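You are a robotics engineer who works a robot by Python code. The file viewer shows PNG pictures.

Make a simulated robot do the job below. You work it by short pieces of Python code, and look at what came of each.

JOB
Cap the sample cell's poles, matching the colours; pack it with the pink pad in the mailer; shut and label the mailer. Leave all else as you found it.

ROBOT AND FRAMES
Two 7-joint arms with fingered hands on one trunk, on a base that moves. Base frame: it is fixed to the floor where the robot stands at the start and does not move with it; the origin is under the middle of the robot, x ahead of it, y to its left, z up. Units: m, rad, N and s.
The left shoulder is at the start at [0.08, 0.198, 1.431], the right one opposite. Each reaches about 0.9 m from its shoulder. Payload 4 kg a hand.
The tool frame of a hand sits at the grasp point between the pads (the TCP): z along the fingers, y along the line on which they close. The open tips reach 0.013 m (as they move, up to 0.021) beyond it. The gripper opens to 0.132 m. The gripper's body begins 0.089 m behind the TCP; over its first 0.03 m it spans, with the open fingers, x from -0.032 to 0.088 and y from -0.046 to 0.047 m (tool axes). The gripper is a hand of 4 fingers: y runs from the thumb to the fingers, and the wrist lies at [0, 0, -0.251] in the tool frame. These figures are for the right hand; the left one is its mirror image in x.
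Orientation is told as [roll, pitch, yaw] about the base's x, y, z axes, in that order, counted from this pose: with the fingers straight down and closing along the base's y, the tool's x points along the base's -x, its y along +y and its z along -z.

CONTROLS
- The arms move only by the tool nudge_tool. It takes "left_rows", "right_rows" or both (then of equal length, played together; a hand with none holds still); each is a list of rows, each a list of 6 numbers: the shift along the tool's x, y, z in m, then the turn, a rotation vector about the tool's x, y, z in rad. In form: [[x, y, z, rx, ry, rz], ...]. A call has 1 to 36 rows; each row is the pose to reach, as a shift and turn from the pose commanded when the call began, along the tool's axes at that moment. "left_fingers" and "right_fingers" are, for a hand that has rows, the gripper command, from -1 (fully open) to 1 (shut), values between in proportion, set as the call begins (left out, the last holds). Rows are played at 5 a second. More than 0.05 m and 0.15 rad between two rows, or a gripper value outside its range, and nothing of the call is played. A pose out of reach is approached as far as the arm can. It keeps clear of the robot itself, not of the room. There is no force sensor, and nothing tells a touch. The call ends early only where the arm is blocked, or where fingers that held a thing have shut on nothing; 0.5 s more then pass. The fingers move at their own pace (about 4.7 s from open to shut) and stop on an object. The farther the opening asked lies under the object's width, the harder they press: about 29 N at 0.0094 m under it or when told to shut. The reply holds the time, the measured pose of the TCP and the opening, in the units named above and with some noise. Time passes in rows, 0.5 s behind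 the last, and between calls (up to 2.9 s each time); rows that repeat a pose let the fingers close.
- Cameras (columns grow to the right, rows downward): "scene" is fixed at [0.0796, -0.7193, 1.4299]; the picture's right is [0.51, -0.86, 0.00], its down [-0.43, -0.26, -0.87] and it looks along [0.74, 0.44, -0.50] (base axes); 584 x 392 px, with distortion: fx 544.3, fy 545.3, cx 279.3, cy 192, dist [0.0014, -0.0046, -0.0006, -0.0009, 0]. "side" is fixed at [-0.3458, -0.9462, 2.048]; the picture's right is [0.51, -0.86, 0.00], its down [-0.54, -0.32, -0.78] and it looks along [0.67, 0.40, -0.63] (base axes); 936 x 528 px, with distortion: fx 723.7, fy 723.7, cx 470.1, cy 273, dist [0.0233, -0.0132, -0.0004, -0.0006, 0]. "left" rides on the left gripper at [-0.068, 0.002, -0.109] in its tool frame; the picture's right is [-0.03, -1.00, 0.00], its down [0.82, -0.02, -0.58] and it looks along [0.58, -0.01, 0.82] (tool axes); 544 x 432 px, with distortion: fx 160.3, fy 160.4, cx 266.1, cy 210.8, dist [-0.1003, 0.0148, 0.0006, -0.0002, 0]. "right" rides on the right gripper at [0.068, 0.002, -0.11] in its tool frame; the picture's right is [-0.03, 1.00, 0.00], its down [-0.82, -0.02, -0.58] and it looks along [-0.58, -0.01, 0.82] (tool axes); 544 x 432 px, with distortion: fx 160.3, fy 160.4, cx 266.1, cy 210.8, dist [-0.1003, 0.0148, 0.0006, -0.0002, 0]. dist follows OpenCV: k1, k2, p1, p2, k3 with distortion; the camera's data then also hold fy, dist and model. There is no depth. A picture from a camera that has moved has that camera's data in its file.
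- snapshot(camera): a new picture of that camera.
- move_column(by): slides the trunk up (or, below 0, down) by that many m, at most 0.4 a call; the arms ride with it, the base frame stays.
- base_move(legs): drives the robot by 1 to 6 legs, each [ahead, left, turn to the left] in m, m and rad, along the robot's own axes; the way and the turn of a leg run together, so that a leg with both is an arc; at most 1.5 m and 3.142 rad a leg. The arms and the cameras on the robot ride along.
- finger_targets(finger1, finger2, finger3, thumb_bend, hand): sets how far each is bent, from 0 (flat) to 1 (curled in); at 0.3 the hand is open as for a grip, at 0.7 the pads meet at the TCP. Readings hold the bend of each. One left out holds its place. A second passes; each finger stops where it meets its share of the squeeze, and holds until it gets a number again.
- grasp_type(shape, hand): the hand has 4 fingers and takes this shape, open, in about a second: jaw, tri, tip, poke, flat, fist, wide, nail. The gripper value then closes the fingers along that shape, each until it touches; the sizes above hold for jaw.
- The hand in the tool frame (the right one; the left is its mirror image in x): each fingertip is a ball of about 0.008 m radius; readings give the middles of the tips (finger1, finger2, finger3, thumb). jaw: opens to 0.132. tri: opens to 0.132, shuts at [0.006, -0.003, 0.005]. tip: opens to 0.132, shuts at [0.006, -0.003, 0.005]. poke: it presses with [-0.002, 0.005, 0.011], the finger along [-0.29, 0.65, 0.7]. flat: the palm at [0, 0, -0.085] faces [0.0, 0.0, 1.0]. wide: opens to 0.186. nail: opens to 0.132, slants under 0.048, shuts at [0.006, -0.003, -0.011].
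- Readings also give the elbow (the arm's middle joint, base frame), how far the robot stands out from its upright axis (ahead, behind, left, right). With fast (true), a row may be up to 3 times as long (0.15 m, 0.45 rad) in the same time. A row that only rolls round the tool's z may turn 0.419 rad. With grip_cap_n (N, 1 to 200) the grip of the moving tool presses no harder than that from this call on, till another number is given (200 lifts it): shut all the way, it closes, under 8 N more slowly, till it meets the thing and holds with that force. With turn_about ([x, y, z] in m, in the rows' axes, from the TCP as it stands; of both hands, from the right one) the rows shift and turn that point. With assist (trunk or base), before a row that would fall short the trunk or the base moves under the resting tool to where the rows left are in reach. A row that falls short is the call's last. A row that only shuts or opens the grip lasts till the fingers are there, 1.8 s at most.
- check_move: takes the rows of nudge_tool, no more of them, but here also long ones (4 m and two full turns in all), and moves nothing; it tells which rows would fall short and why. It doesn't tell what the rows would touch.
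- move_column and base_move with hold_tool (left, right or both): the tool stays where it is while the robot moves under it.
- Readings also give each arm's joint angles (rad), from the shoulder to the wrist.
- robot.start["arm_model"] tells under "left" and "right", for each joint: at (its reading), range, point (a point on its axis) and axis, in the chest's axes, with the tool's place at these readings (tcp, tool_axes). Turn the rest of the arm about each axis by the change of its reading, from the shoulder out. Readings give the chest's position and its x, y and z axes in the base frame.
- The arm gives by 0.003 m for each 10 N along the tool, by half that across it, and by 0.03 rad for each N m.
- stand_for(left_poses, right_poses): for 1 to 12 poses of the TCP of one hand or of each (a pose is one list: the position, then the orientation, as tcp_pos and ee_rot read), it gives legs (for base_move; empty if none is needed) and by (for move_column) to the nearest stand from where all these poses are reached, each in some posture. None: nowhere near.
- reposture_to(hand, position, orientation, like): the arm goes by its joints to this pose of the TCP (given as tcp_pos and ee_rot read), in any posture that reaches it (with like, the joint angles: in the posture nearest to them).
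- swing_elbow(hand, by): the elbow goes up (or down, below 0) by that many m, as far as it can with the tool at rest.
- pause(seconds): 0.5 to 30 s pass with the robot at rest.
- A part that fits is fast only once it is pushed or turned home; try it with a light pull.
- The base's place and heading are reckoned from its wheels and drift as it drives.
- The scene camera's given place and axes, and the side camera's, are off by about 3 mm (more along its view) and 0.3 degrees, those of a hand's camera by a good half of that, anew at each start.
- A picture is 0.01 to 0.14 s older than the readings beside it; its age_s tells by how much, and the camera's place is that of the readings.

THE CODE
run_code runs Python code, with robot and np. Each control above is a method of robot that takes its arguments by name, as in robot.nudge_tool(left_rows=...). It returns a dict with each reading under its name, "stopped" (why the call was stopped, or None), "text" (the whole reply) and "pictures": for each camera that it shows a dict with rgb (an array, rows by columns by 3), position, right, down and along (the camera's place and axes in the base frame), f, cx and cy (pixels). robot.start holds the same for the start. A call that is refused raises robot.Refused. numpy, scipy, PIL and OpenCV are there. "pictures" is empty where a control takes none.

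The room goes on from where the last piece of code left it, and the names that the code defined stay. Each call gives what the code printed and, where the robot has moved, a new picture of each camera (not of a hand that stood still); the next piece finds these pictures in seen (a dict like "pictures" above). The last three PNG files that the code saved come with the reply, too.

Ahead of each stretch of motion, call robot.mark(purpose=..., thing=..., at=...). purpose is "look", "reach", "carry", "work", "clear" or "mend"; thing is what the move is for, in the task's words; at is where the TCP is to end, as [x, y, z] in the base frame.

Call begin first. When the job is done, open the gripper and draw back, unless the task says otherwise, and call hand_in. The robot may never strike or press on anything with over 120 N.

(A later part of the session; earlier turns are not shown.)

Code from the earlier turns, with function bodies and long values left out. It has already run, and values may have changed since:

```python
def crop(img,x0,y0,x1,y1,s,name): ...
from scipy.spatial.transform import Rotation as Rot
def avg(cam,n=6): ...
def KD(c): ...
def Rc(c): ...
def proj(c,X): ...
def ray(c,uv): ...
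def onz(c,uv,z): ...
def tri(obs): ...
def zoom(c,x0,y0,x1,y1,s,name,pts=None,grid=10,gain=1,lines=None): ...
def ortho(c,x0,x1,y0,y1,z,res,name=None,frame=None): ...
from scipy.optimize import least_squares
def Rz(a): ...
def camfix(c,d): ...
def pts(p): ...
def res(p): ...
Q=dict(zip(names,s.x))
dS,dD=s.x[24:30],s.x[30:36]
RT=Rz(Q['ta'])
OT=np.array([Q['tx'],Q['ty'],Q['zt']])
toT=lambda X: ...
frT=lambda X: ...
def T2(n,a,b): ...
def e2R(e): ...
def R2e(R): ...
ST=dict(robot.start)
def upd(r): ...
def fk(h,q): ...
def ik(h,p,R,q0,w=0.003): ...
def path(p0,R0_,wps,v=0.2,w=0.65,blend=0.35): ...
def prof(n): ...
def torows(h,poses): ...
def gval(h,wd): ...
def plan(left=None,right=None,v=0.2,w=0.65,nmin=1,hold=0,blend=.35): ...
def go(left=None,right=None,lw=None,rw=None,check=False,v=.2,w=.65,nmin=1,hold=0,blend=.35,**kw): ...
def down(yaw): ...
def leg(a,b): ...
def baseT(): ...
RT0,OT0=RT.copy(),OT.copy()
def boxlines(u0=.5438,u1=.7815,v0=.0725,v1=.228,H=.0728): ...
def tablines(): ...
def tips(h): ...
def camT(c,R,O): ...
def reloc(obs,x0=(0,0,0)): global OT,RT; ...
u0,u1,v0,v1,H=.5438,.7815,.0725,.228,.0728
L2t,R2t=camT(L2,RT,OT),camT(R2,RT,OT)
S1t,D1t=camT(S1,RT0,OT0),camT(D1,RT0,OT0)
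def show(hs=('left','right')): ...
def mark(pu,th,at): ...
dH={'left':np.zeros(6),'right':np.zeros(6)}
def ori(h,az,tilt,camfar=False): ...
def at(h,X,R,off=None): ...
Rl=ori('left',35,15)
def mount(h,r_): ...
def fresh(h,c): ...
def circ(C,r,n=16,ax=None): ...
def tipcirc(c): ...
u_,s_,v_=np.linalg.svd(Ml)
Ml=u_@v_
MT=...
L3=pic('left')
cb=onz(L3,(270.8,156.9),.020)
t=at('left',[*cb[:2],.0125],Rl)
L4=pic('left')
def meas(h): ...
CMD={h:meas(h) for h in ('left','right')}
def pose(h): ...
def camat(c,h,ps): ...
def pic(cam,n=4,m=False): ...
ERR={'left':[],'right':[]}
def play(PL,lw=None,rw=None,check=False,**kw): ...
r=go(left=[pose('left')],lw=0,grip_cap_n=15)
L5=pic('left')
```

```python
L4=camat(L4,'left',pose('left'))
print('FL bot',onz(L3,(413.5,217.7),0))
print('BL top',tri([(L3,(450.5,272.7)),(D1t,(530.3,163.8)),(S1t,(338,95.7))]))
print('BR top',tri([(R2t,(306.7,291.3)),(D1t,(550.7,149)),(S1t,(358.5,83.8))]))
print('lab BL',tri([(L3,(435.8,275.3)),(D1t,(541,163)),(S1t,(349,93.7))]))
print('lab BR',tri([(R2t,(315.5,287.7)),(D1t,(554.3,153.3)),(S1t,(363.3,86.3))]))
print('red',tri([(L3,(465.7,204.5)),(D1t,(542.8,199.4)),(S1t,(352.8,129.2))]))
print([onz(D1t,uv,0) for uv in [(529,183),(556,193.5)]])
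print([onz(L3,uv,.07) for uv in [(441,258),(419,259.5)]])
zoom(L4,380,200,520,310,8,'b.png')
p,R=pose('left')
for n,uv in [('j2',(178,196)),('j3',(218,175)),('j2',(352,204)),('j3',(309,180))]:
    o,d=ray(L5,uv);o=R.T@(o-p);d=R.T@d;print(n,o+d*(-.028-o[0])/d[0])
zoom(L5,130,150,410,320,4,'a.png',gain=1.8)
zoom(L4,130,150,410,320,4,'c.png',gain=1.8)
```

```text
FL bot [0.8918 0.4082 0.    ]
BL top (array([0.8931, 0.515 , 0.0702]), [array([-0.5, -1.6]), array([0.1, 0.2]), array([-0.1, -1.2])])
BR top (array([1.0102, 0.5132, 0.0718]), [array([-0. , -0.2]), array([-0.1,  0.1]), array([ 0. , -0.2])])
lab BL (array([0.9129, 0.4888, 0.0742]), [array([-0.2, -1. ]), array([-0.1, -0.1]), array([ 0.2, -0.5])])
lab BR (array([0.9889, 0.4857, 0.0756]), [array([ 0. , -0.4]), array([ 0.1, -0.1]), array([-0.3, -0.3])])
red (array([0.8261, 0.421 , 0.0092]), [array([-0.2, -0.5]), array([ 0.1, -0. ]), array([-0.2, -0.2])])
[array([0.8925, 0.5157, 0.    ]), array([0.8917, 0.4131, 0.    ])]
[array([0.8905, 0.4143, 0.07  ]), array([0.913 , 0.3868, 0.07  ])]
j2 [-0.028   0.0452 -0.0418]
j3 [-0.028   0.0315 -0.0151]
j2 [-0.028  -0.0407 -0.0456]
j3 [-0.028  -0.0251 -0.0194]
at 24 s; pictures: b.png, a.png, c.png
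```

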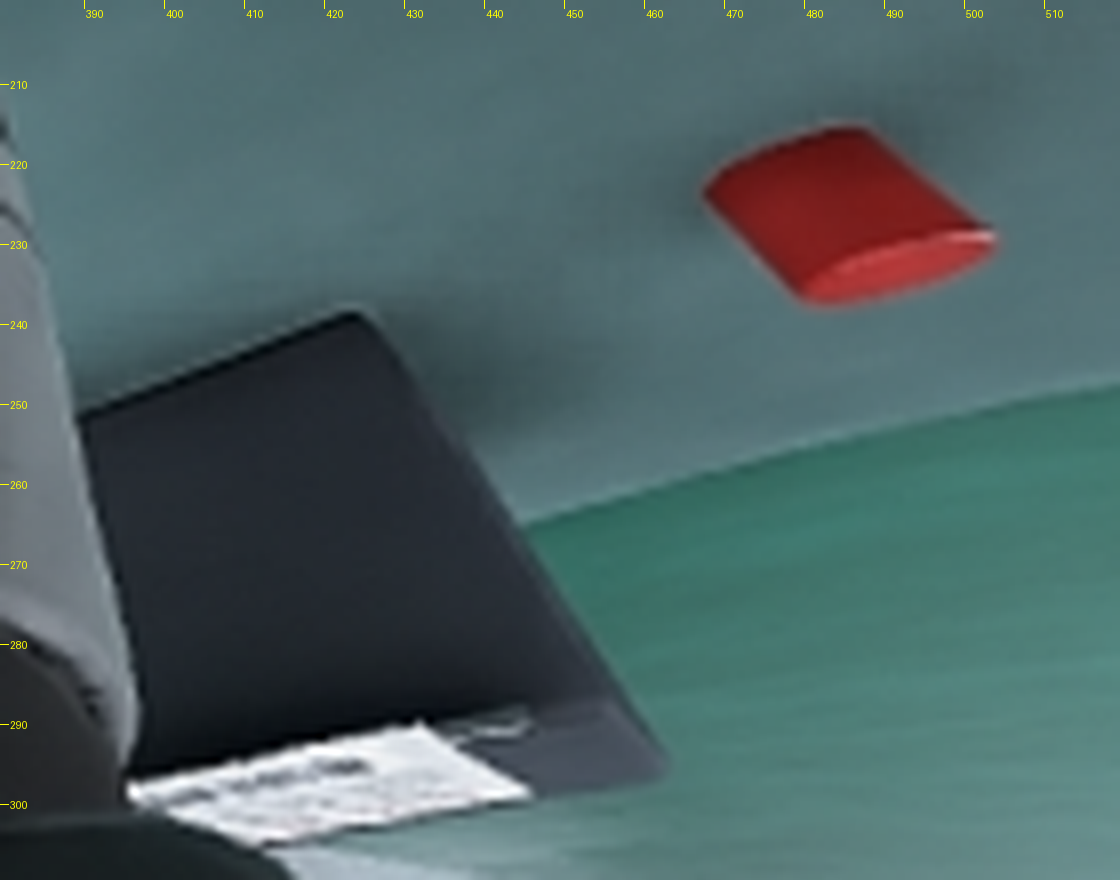

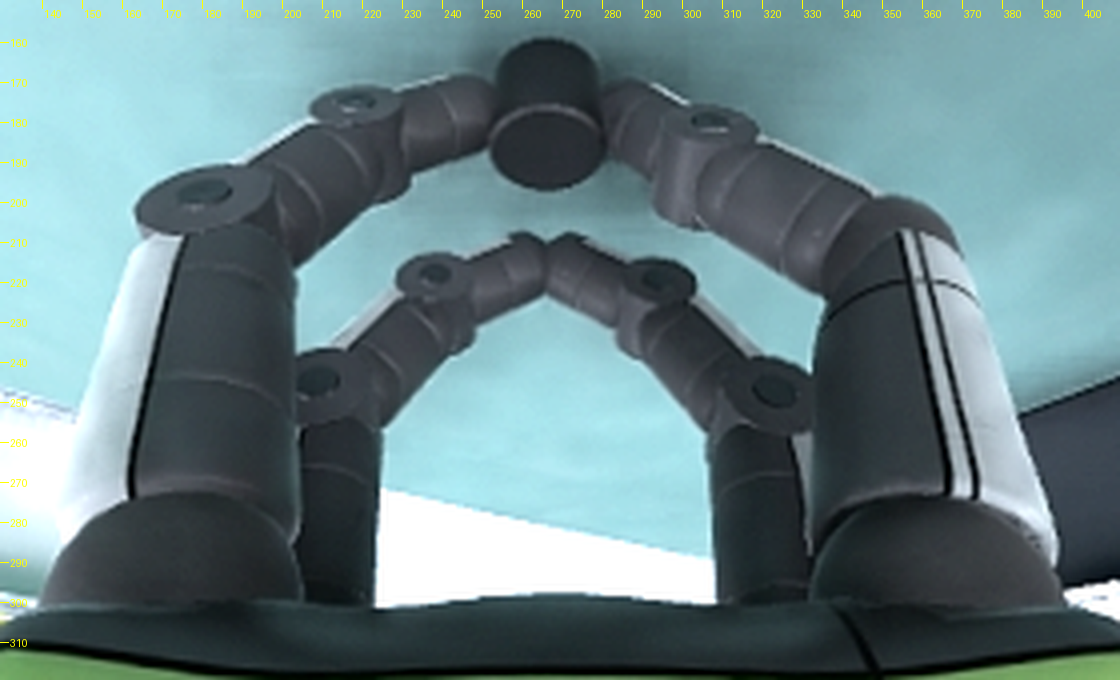

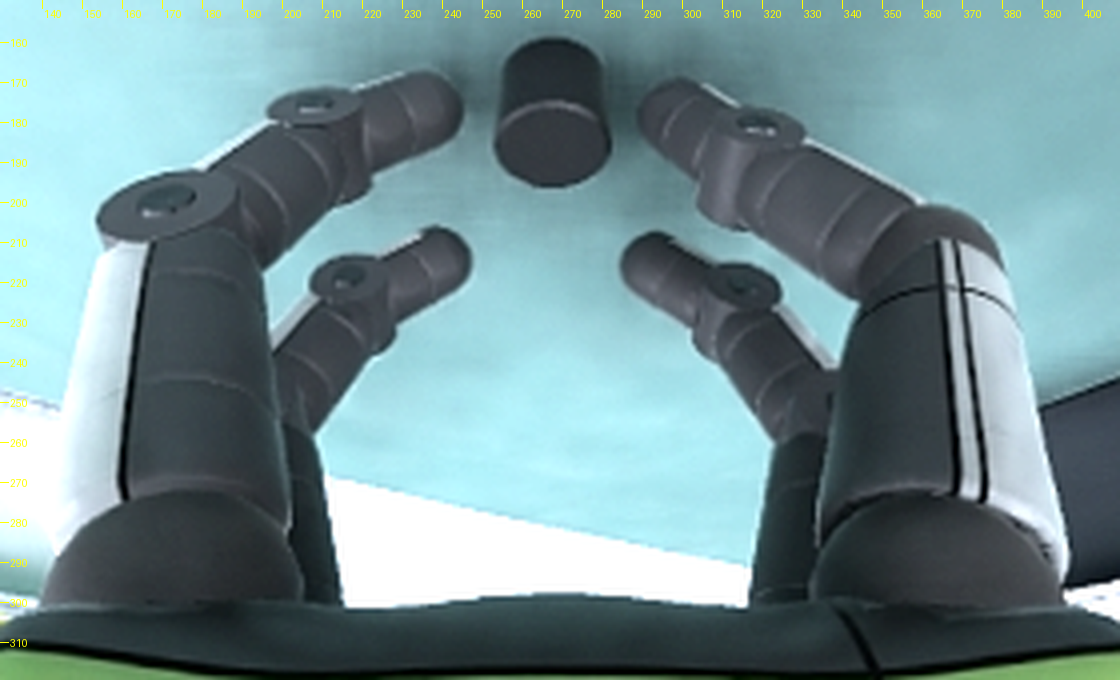

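```python
def pad(PLs):
    """PLs: {hand:(rows,delay)} -> equal length"""
    n=max(len(x)+d for x,d in PLs.values())
    return {h:[pose(h)]*d+list(x)+[x[-1]]*(n-d-len(x)) for h,(x,d) in PLs.items()}
Rr=ori('right',92,27)
pl=plan(left=[at('left',[.935,.145,.15],Rl),at('left',[.65,.11,.165],ori('left',80,15))],blend=.5)['left']
pr=plan(right=[at('right',[.96,.37,.18],Rr),at('right',[.826,.421,.13],Rr),at('right',[.826,.421,.05],Rr)],blend=.45)['right']
PL=pad({'left':(pl,0),'right':(pr,5)})
if play(PL,check=True):
    mark('reach','red cap',pr[-1][0])
    upd(robot.grasp_type(shape='tri',hand='right'))
    r=play(PL,rw=.034)
    R3=pic('right')
    zoom(R3,205,125,335,235,9,'a.png',lines=circ([.826,.421,0],.0107)+circ([.826,.421,.02],.0107)+tipcirc(R3),gain=1.3)
```

```text
21 every row is in reach
t 30.2 rows 21 stopped None {}
  err mm [-1.4 -1.1  0.9] [1.  0.3 1.2] deg [ 0.2  0.2 -0. ] tips [[-0.018, 0.0167, 0.0038], [0.0181, 0.0045, 0.0053], [0.0185, -0.0056, 0.0041], [-0.0179, -0.0152, 0.0042]]
  err mm [-0.6  1.1  0.4] [-0.3  0.8  1.2] deg [-0.  -0.  -0.2] tips [[0.0177, 0.025, 0.0047], [-0.0182, 0.025, 0.0051], [-0.0178, -0.0253, 0.0046], [0.0185, -0.0258, 0.0047]]
left [0.6528 0.1258 0.1745] z [ 0.045  0.255 -0.966] y [ 0.985 -0.174  0.   ] pinch [0.65  0.11  0.165] w 0.0127 q [-0.229, -0.625, 0.414, 2.239, 2.347, 2.197, 0.852]
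right [0.8255 0.4348 0.0626] z [-0.016  0.454 -0.891] y [-0.999 -0.035  0.   ] pinch [0.826 0.421 0.05 ] w 0.0339 q [-0.356, 0.354, 0.188, 0.974, 2.632, 1.257, 1.585]
at 30 s; pictures: scene, right, left, side, a.png
```

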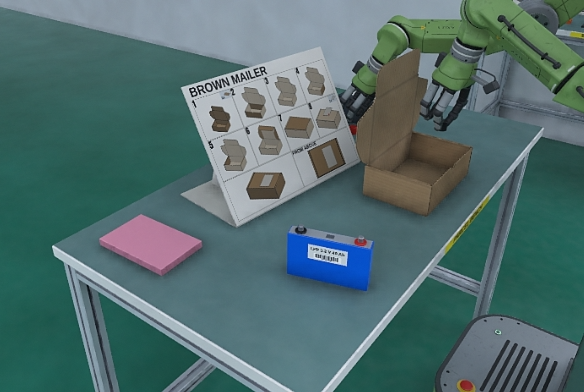

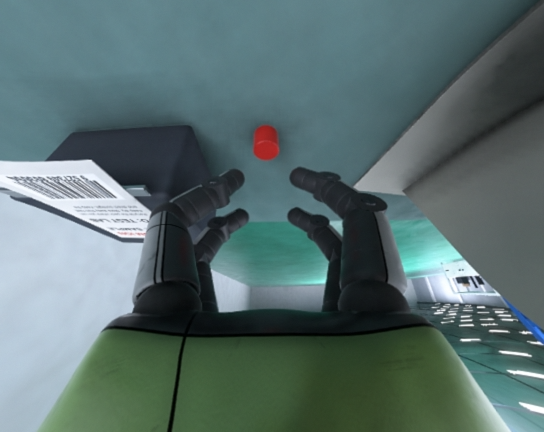

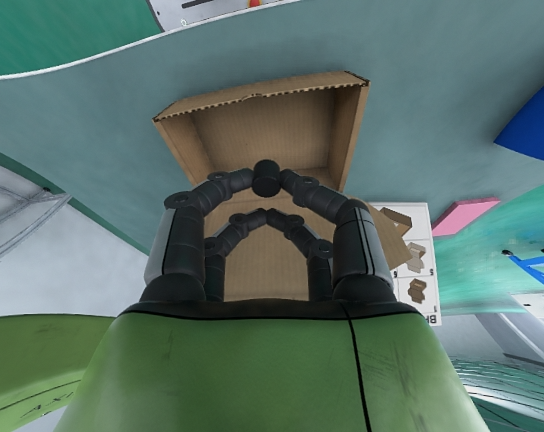

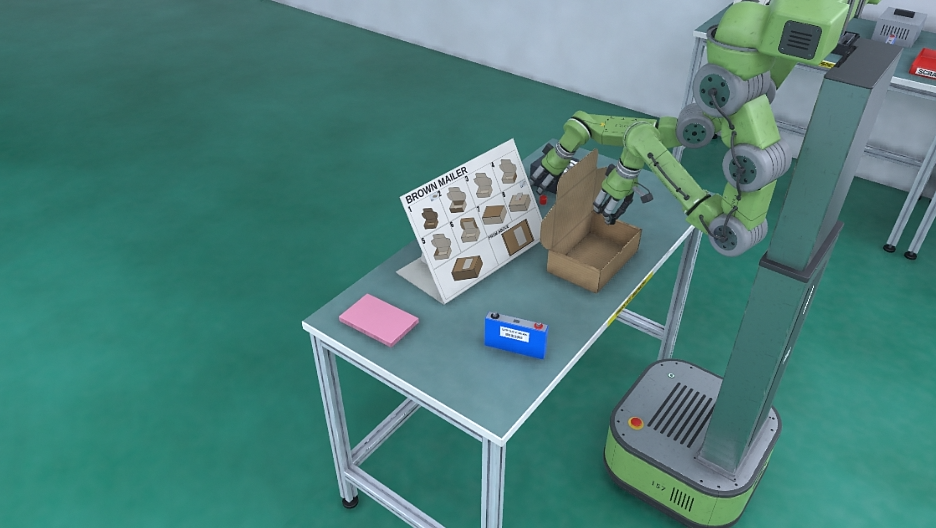

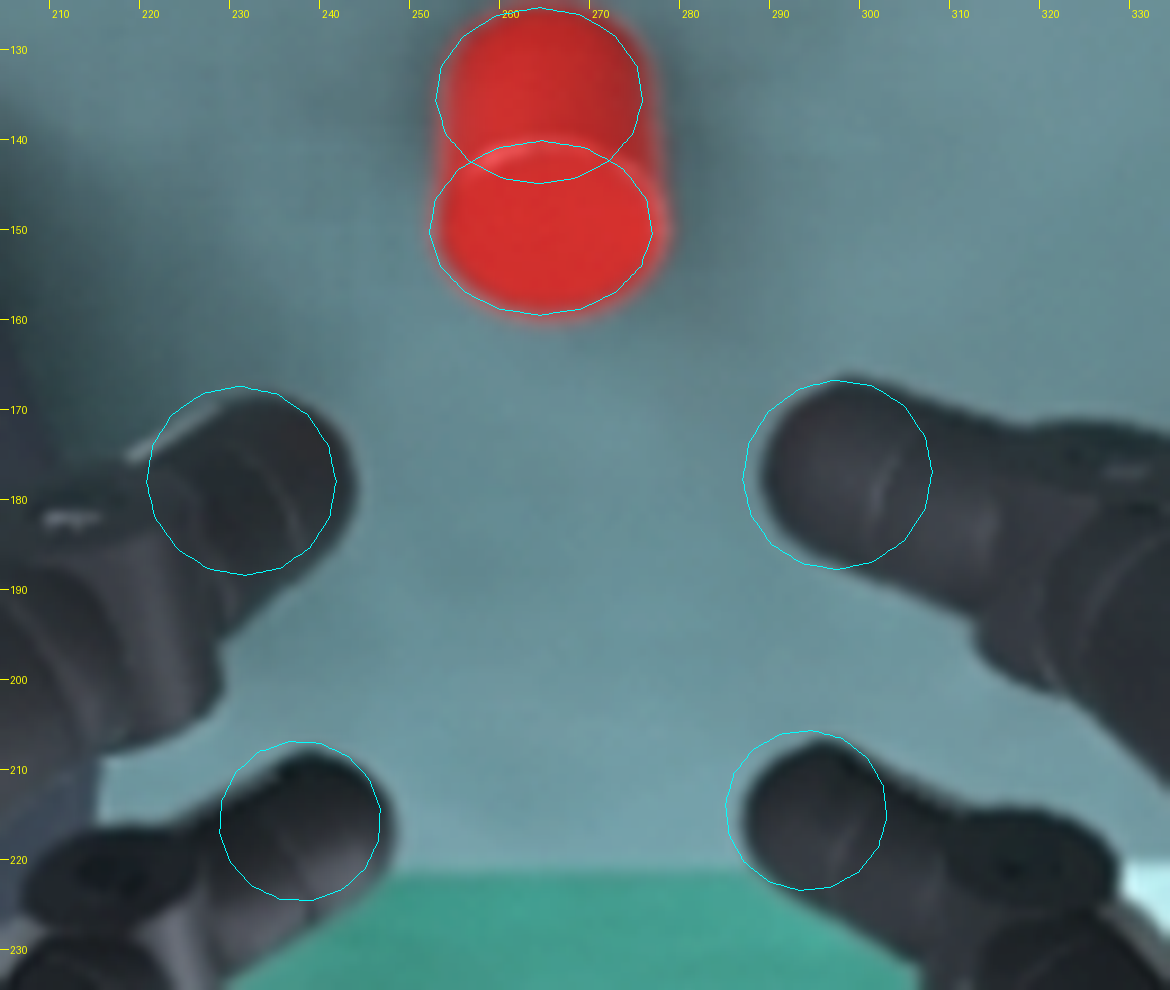

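```python
dH['right']=np.array([-.0015,-.0002,0,0,0,0])
R3=pic('right');L6=pic('left')
cr=onz(R3,(265.6,150),.020);print(cr)
t=at('right',[*cr[:2],.0125],Rr)
mark('reach','red cap',t[0])
r=go(right=[t],v=.08)
R4=pic('right')
m=(R4['rgb'][...,0].astype(int)-R4['rgb'][...,1]>50);m[:140]=0;m[215:]=0;m[:,:230]=0;m[:,305:]=0
ys,xs=np.nonzero(m);print(xs.mean(),ys.mean(),proj(R4,[*cr[:2],.0105]))
zoom(R4,205,125,335,235,9,'a.png',lines=circ([*cr[:2],0],.0107)+circ(cr,.0107)+tipcirc(R4),gain=1.3)
if np.linalg.norm(proj(R4,[*cr[:2],.0105])[0]-[xs.mean(),ys.mean()])<2.5:
    r=go(right=[t],rw=0,grip_cap_n=15)
    R5=pic('right')
    zoom(R5,205,125,335,235,9,'b.png',lines=circ([*cr[:2],0],.0107)+circ(cr,.0107)+tipcirc(R5),gain=1.3)
zoom(R4,0,130,220,310,5,'c.png')
```

```text
[0.8266 0.4203 0.02  ]
t 31.5 rows 5 stopped None {}
  err mm [1.7 0.5 1.5] [-0.1  1.5  0.8] deg [-0.   0.1 -0.3] tips [[0.0177, 0.025, 0.0047], [-0.0182, 0.025, 0.0051], [-0.0178, -0.0253, 0.0046], [0.0185, -0.0258, 0.0047]]
right [0.8262 0.434  0.0251] z [-0.016  0.454 -0.891] y [-0.999 -0.035  0.   ] pinch [0.8266 0.4203 0.0125] w 0.0339 q [-0.354, 0.426, 0.099, 0.857, 2.67, 1.096, 1.663]
267.37157894736845 175.7621052631579 [[266.8357 175.7255]]
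t 33.6 rows 1 stopped None {}
  err mm [1.6 0.5 1.7] [-0.2  1.5  1.1] deg [-0.   0.1 -0.3] tips [[0.0177, 0.0159, 0.0053], [-0.0178, 0.0054, 0.0036], [-0.0179, -0.0048, 0.0037], [0.018, -0.0162, 0.0055]]
right [0.8262 0.434  0.0251] z [-0.016  0.454 -0.891] y [-0.999 -0.035  0.   ] pinch [0.8266 0.4203 0.0125] w 0.0119 q [-0.354, 0.426, 0.099, 0.859, 2.67, 1.096, 1.662]
at 34 s; pictures: scene, right, side, a.png, b.png, c.png
```

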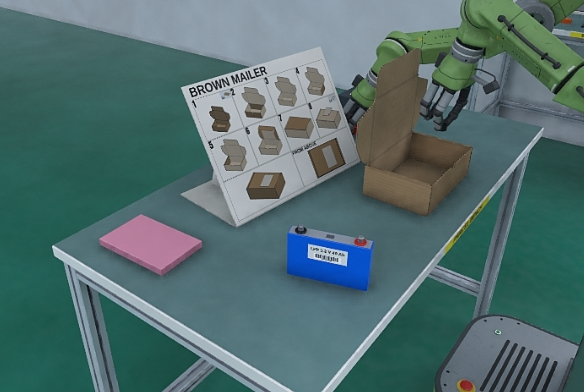

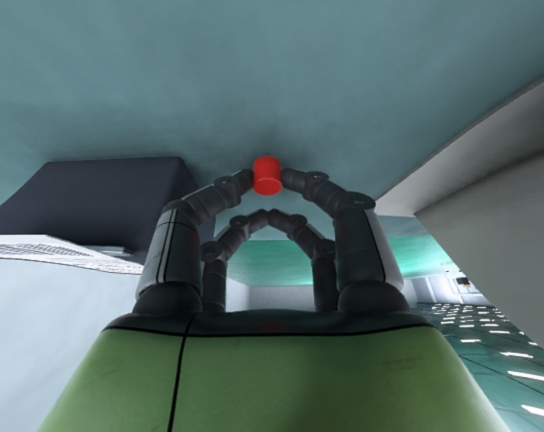

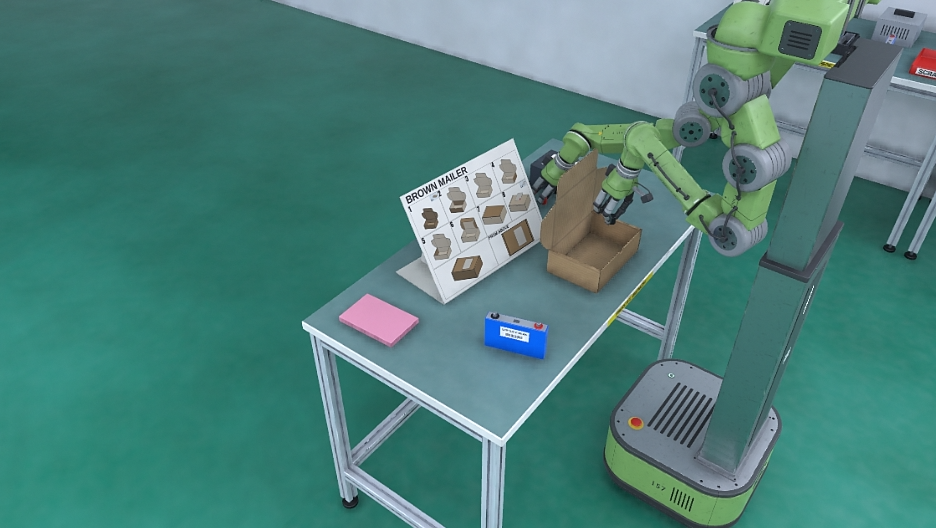

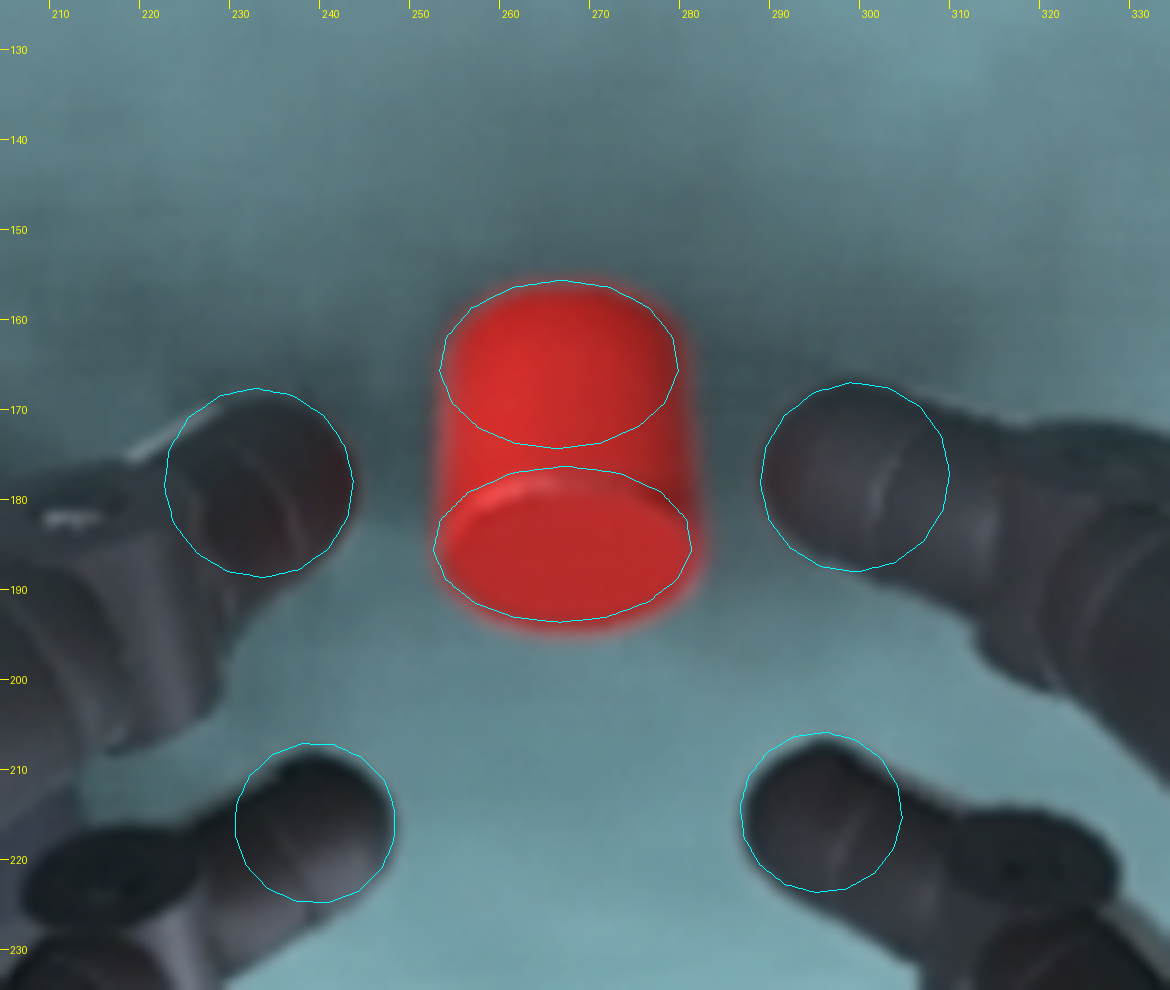

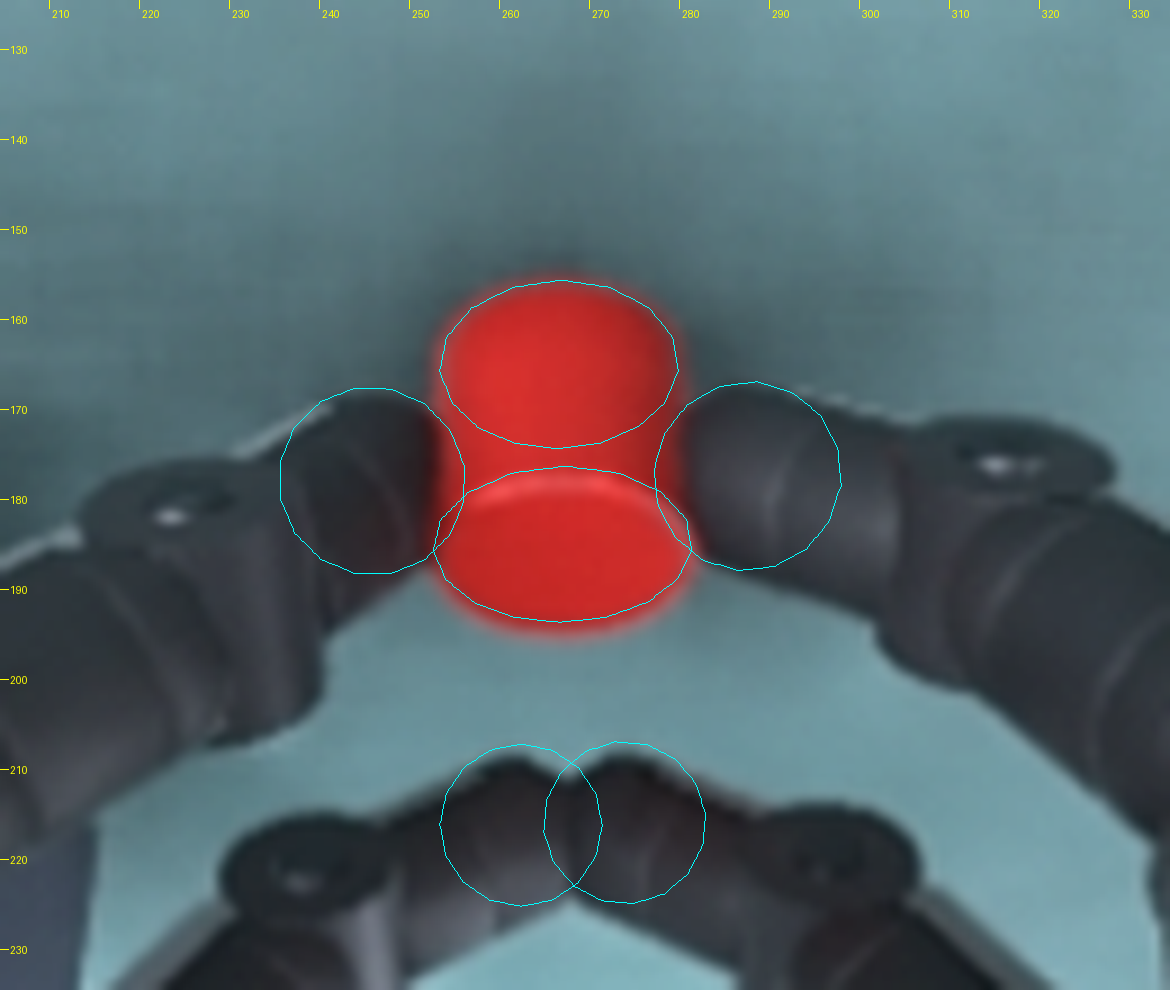

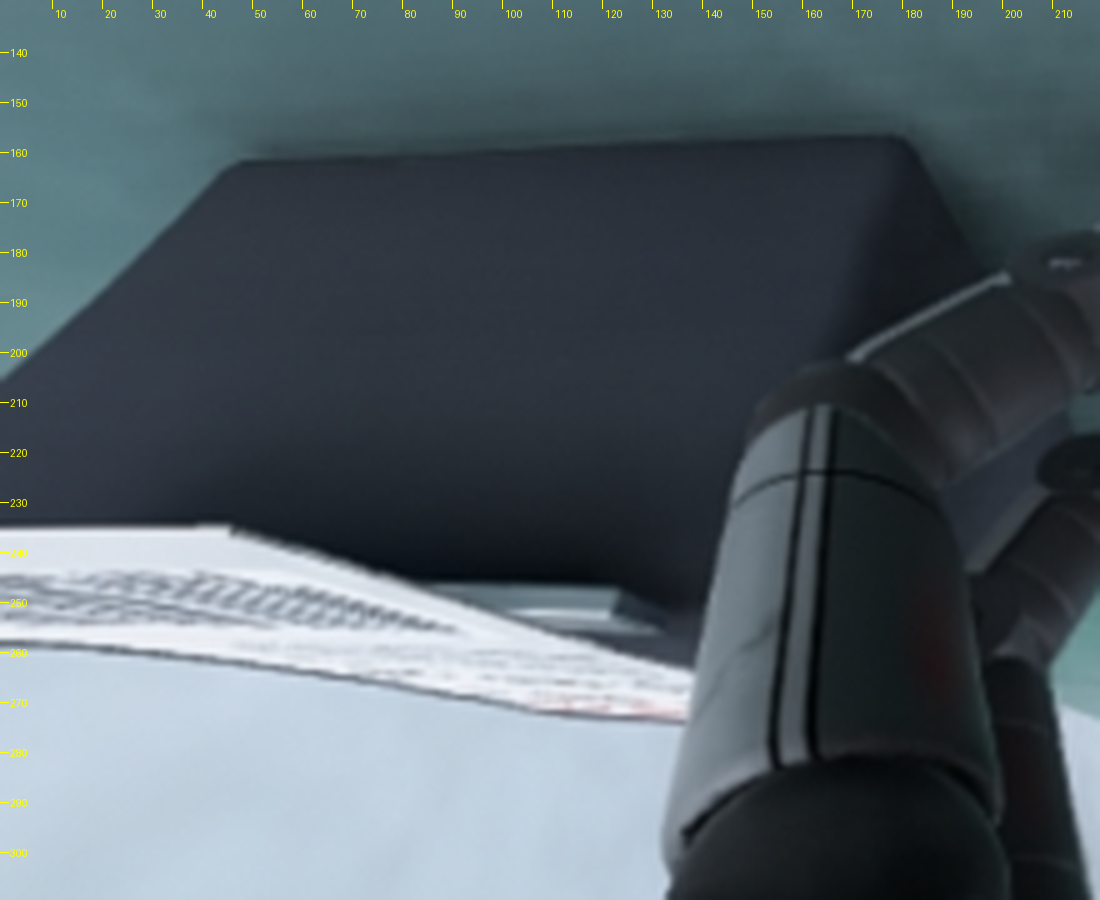

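```python
wps=[at('right',[.8266,.42,.14],Rr),at('right',[.96,.34,.18],Rr),at('right',[.94,.07,.17],ori('right',130,27))]
if go(right=wps,blend=.45,check=True):
    mark('carry','red cap',wps[-1][0])
    r=go(right=wps,blend=.45)
def drive(goal,via=()):
    b=baseT();wp=[b]+list(via)+[goal];legs=[leg(wp[i],wp[i+1]) for i in range(len(wp)-1)]
    r=upd(robot.base_move(legs=legs));b2=baseT();print('t',r['time'],r['stopped'],r.get('cut short'),b2)
    Rd=Rz(b2[2]-b[2])
    for h in CMD:
        p,R=CMD[h];pred=Rd@(p-[b[0],b[1],0])+[b2[0],b2[1],0];m=meas(h);m2=toT(ST[h+'_tcp_pos'])
        print(h,((m[0]-pred)*1e3).round(1),((m2-pred)*1e3).round(1),np.degrees(Rot.from_matrix(m[1]@(Rd@R).T).as_rotvec()).round(2))
        CMD[h]=((m[0]+m2)/2,Rot.from_matrix([m[1],RT.T@e2R(ST[h+'_ee_rot']),Rd@R]).mean().as_matrix());ERR[h]=[]
    show();return r
R6=pic('right')
if r['stopped'] is None and ST['right_fingertips'][0][1]>.013:
    mark('carry','caps',[.26,.16,.17])
    r=drive((0.41,-0.17,np.pi/2))
    L7,R7=pic('left'),pic('right')
```

```text
16 every row is in reach
t 38.4 rows 16 stopped None {}
  err mm [-0.2 -1.7 -0.7] [-0.6 -1.4 -1. ] deg [ 0.3 -0.4  0.1] tips [[0.0177, 0.0159, 0.0053], [-0.0178, 0.0054, 0.0036], [-0.0179, -0.0048, 0.0037], [0.018, -0.0162, 0.0055]]
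right [0.9311 0.0805 0.1826] z [-0.292  0.348 -0.891] y [-0.766 -0.643 -0.   ] pinch [0.94 0.07 0.17] w 0.0115 q [0.079, -0.82, 0.271, 2.431, 2.876, 1.859, 0.241]
t 41.2 None None [ 0.4059 -0.1689  1.5692]
left [-0.6 -4.1  2.6] [ 1.4 -3.   1.4] [0.28 0.24 0.2 ]
right [-0.7 -1.  -1.7] [ 0.1 -0.6 -1.3] [ 0.21 -0.19  0.24]
left [0.2617 0.1621 0.1765] z [ 0.04   0.258 -0.965] y [ 0.986 -0.164 -0.003] pinch [0.259  0.1462 0.1669] w 0.0127 q [-0.223, -0.625, 0.415, 2.239, 2.349, 2.199, 0.845]
right [0.5396 0.1215 0.1812] z [-0.294  0.347 -0.89 ] y [-0.759 -0.651 -0.003] pinch [0.5486 0.111  0.1685] w 0.0115 q [0.077, -0.82, 0.271, 2.429, 2.875, 1.859, 0.241]
at 41 s; pictures: scene, right, left, side
```

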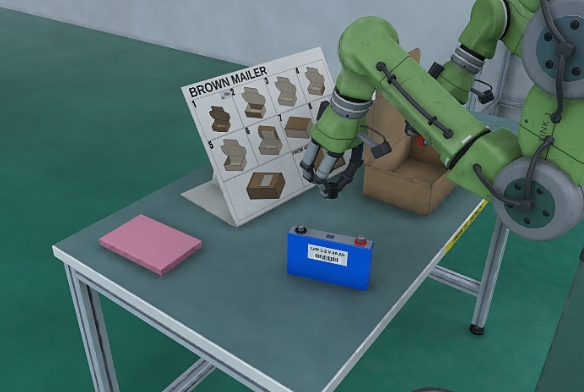

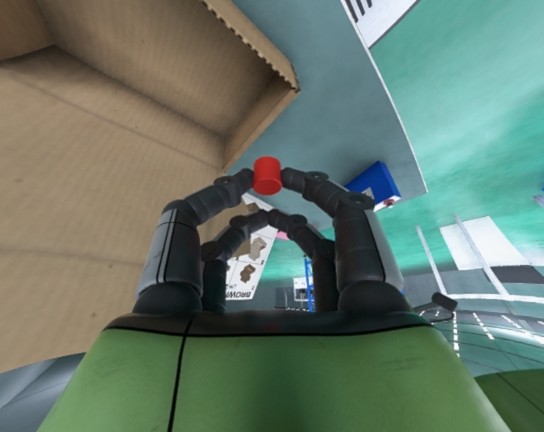

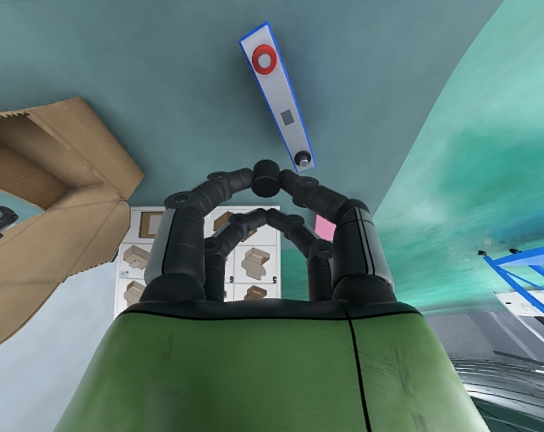

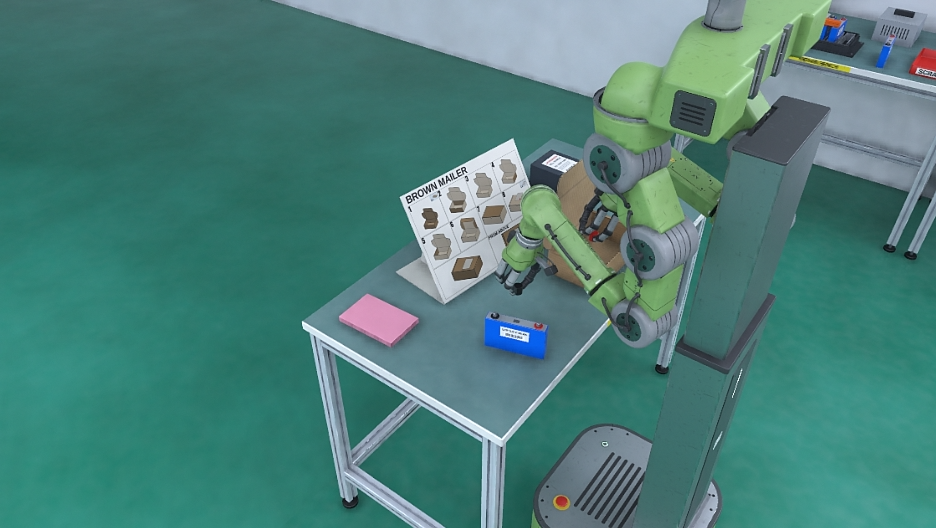

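```python
def boxlines(u0=.5438,u1=.7815,v0=.0725,v1=.228,H=.0728):
    c=[(u0,v0),(u1,v0),(u1,v1),(u0,v1)];L=[]
    for i in range(4):
        a,b=c[i],c[(i+1)%4];L+=[((*a,H),(*b,H)),((*a,0),(*a,H))]
    return L
CO=(np.array([Q['cx'],Q['cy'],Q['zt']])-OT0)@RT0;CA=Q['ca']-Q['ta']
cel=lambda a,b,c:CO+Rz(CA)@np.array([a,b,c])
def celllines():
    c=[(0,0),(.147,0),(.147,.025),(0,.025)];L=[]
    for i in range(4):
        a,b=c[i],c[(i+1)%4];L+=[(cel(*a,.09),cel(*b,.09)),(cel(*a,0),cel(*a,.09))]
    return L
print('blk collar',tri([(S1t,(300.3,230)),(D1t,(494.5,315.3))]),'red collar',tri([(S1t,(360,241.6)),(D1t,(538,325.4))]))
zoom(L7,220,10,340,200,6,'a.png',lines=celllines())
zoom(R7,190,60,440,220,5,'b.png',lines=celllines()+boxlines(),pts=[[0,0,0]])
S7=pic('scene')
def tips(h):
    p,R=pose(h);return np.array(ST[h+'_fingertips'])@R.T+p
zoom(S7,280,150,400,260,9,'c.png',pts=tips('left'),gain=1.5)
```

```text
blk collar (array([0.2294, 0.1826, 0.0882]), [array([-0.2, -0. ]), array([0.1, 0. ])]) red collar (array([0.2605, 0.0804, 0.0897]), [array([-0.1, -0. ]), array([0.1, 0. ])])
at 41 s; pictures: a.png, b.png, c.png
```

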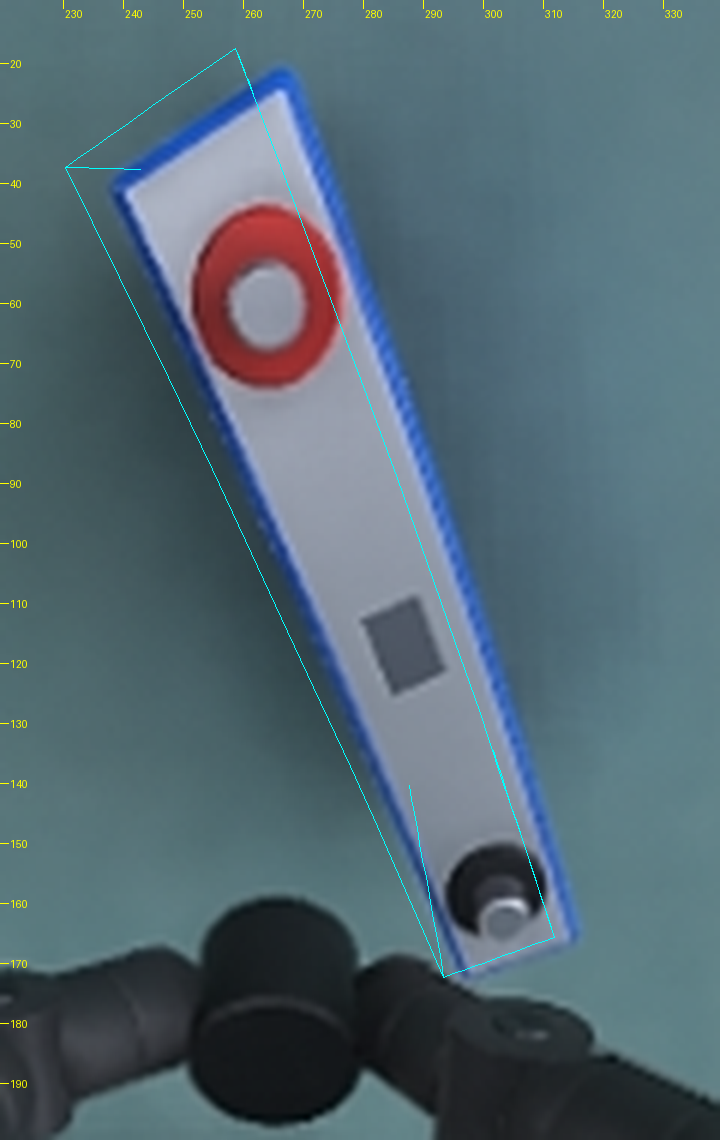

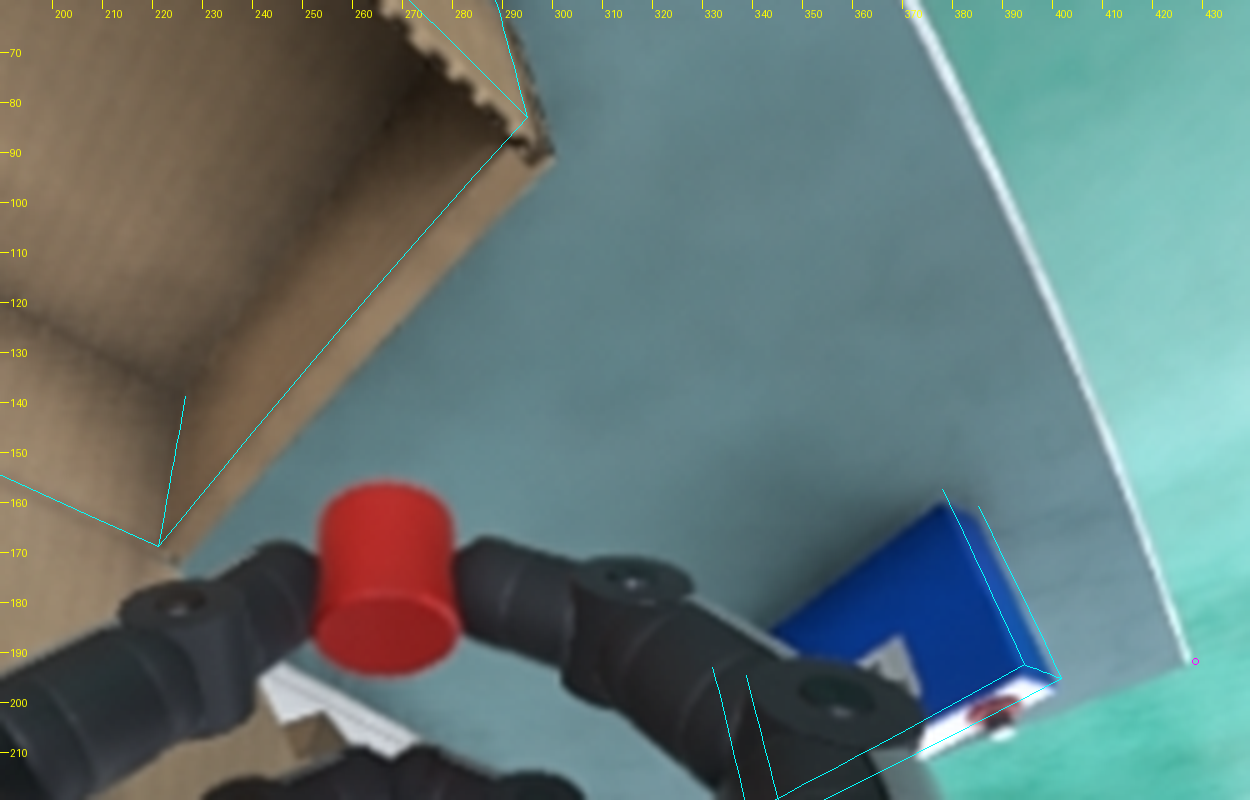

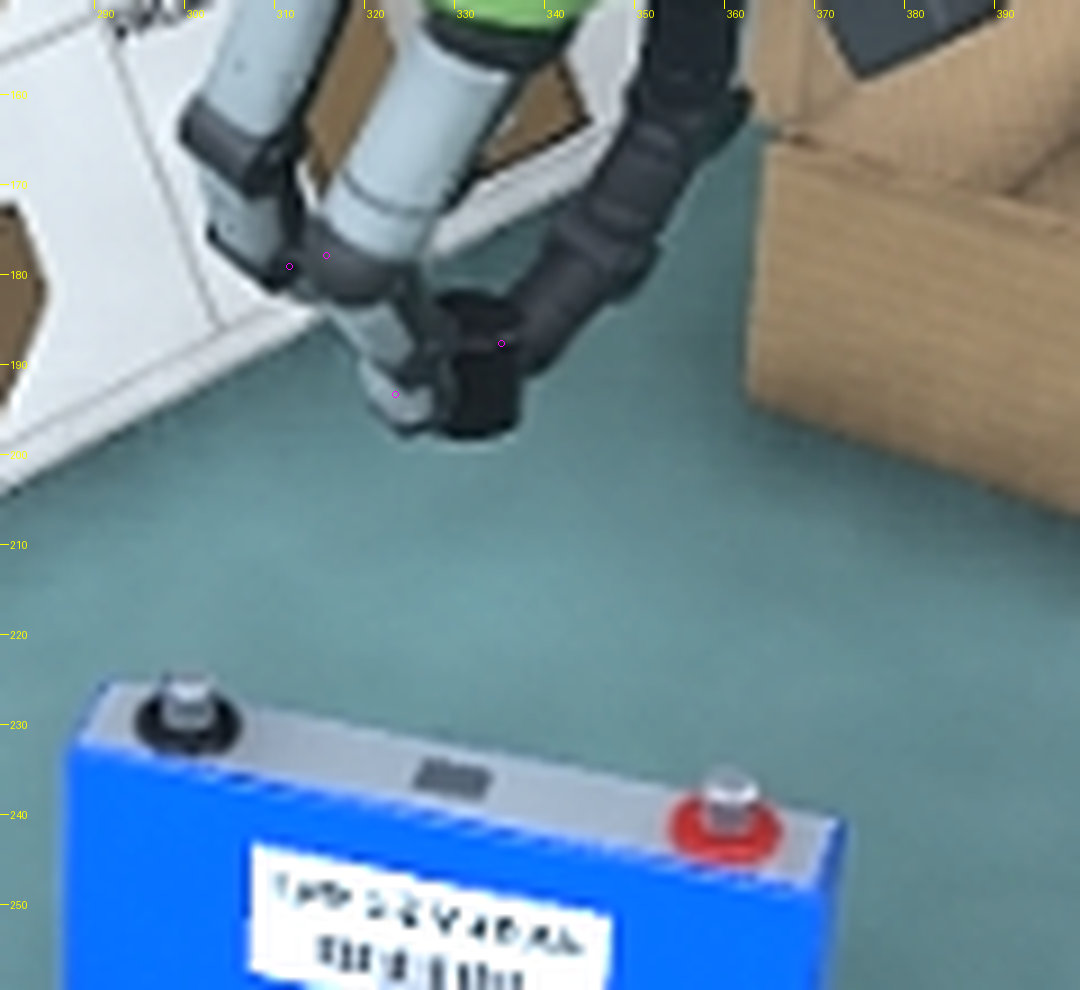

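```python
def reloc2(obs,apply=True):
    global RT,OT
    ctr=np.mean([X for c,X,uv in obs],0)*[1,1,0]
    fr=lambda p:(Rz(p[2]),ctr+[p[0],p[1],0]-Rz(p[2])@ctr)
    f=lambda p:np.concatenate([proj(camT(c,*fr(p)),X)[0]-uv for c,X,uv in obs])
    s=least_squares(f,np.zeros(3));R,O=fr(s.x);print('reloc',s.x,s.fun.round(1).reshape(-1,2).tolist())
    if not apply: return
    OT=OT+RT@O;RT=RT@R
    for h in CMD: CMD[h]=((CMD[h][0]-O)@R,R.T@CMD[h][1])
    for c in {id(c):c for c,X,uv in obs}.values():
        c.update(camT(c,R,O));c['pose']=((c['pose'][0]-O)@R,R.T@c['pose'][1])
reloc2([(L7,cel(.147,0,.09),(267,19.8)),(L7,cel(.147,.025,.09),(237.3,39.8)),(L7,cel(0,0,.09),(316,166.3)),(L7,cel(0,.025,.09),(296.7,173)),
  (R7,(u0,v0,H),(300.3,91)),(R7,(u0,v1,H),(225.5,173.5)),(R7,(0,0,0),(427.7,192.7)),(R7,cel(.147,.025,0),(378.3,159.8))])
print(baseT())
for z in (.09,.092): print(onz(L7,(302.1,157.8),z),onz(L7,(263.9,58.8),z))
print(tri([(L7,(302.1,157.8)),(S1t,(300.3,230)),(D1t,(494.5,315.3))]),tri([(L7,(303.4,162.5)),(S1t,(300.5,225.3))]))
print(tri([(L7,(263.9,59)),(S1t,(360,241.6)),(D1t,(538,325.4)),(R7,(388,202))]),tri([(L7,(264,60.5)),(S1t,(360.6,236.8)),(R7,(389.8,206))]))
print(np.linalg.norm(onz(L7,(257.5,60.5),.1)-onz(L7,(270.5,60.5),.1)),np.linalg.norm(onz(L7,(251.3,59),.092)-onz(L7,(276.5,59),.092)))
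Rl=ori('left',80,15)
t=at('left',[.2285,.1815,.14],Rl)
mark('carry','black cap',t[0])
r=go(left=[t],v=.1)
L8=pic('left');S8=pic('scene');D8=pic('side')
zoom(L8,230,130,305,205,14,'a.png',gain=2,grid=5,lines=circ([.2285,.1815,.092],.01)+circ([.2285,.1815,.1],.005))
zoom(S8,275,185,330,245,18,'b.png',gain=2,grid=5)
zoom(D8,470,280,520,330,18,'c.png',gain=1.5,grid=5)
```

```text
reloc [-0.0063  0.0022  0.0001] [[0.6, 0.1], [1.6, -0.6], [0.6, 0.4], [1.5, 0.2], [-2.6, -1.9], [-1.2, -2.3], [0.4, 0.1], [-0.3, -0.4]]
[ 0.4122 -0.1711  1.5691]
[0.2269 0.18   0.09  ] [0.2592 0.079  0.09  ]
[0.2272 0.1787 0.092 ] [0.2591 0.0788 0.092 ]
(array([0.2269, 0.1806, 0.0904]), [array([0. , 0.6]), array([-0., -0.]), array([0.2, 0.2])]) (array([0.2268, 0.1801, 0.1003]), [array([0. , 0.1]), array([0.1, 0.1])])
(array([0.2586, 0.0794, 0.0921]), [array([0.8, 0.5]), array([-0.1, -0.4]), array([ 0. , -0.1]), array([ 0.3, -0.5])]) (array([0.2587, 0.0794, 0.1018]), [array([0.4, 0.1]), array([-0.2, -0.4]), array([ 0.2, -0.4])])
0.010232567608569573 0.020709403023998527
t 42.4 rows 5 stopped None {}
  err mm [-2.7 -0.3  0.2] [-2.8  0.7  0.1] deg [ 0.  -0.1  0.1] tips [[-0.018, 0.0166, 0.0055], [0.0181, 0.0045, 0.0053], [0.0185, -0.0056, 0.0041], [-0.0184, -0.0142, 0.0039]]
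left [0.2313 0.1973 0.1495] z [ 0.045  0.255 -0.966] y [ 0.985 -0.174  0.   ] pinch [0.2285 0.1815 0.14  ] w 0.0127 q [-0.021, -0.518, 0.382, 2.107, 2.461, 2.114, 0.703]
at 42 s; pictures: scene, left, side, a.png, b.png, c.png
```

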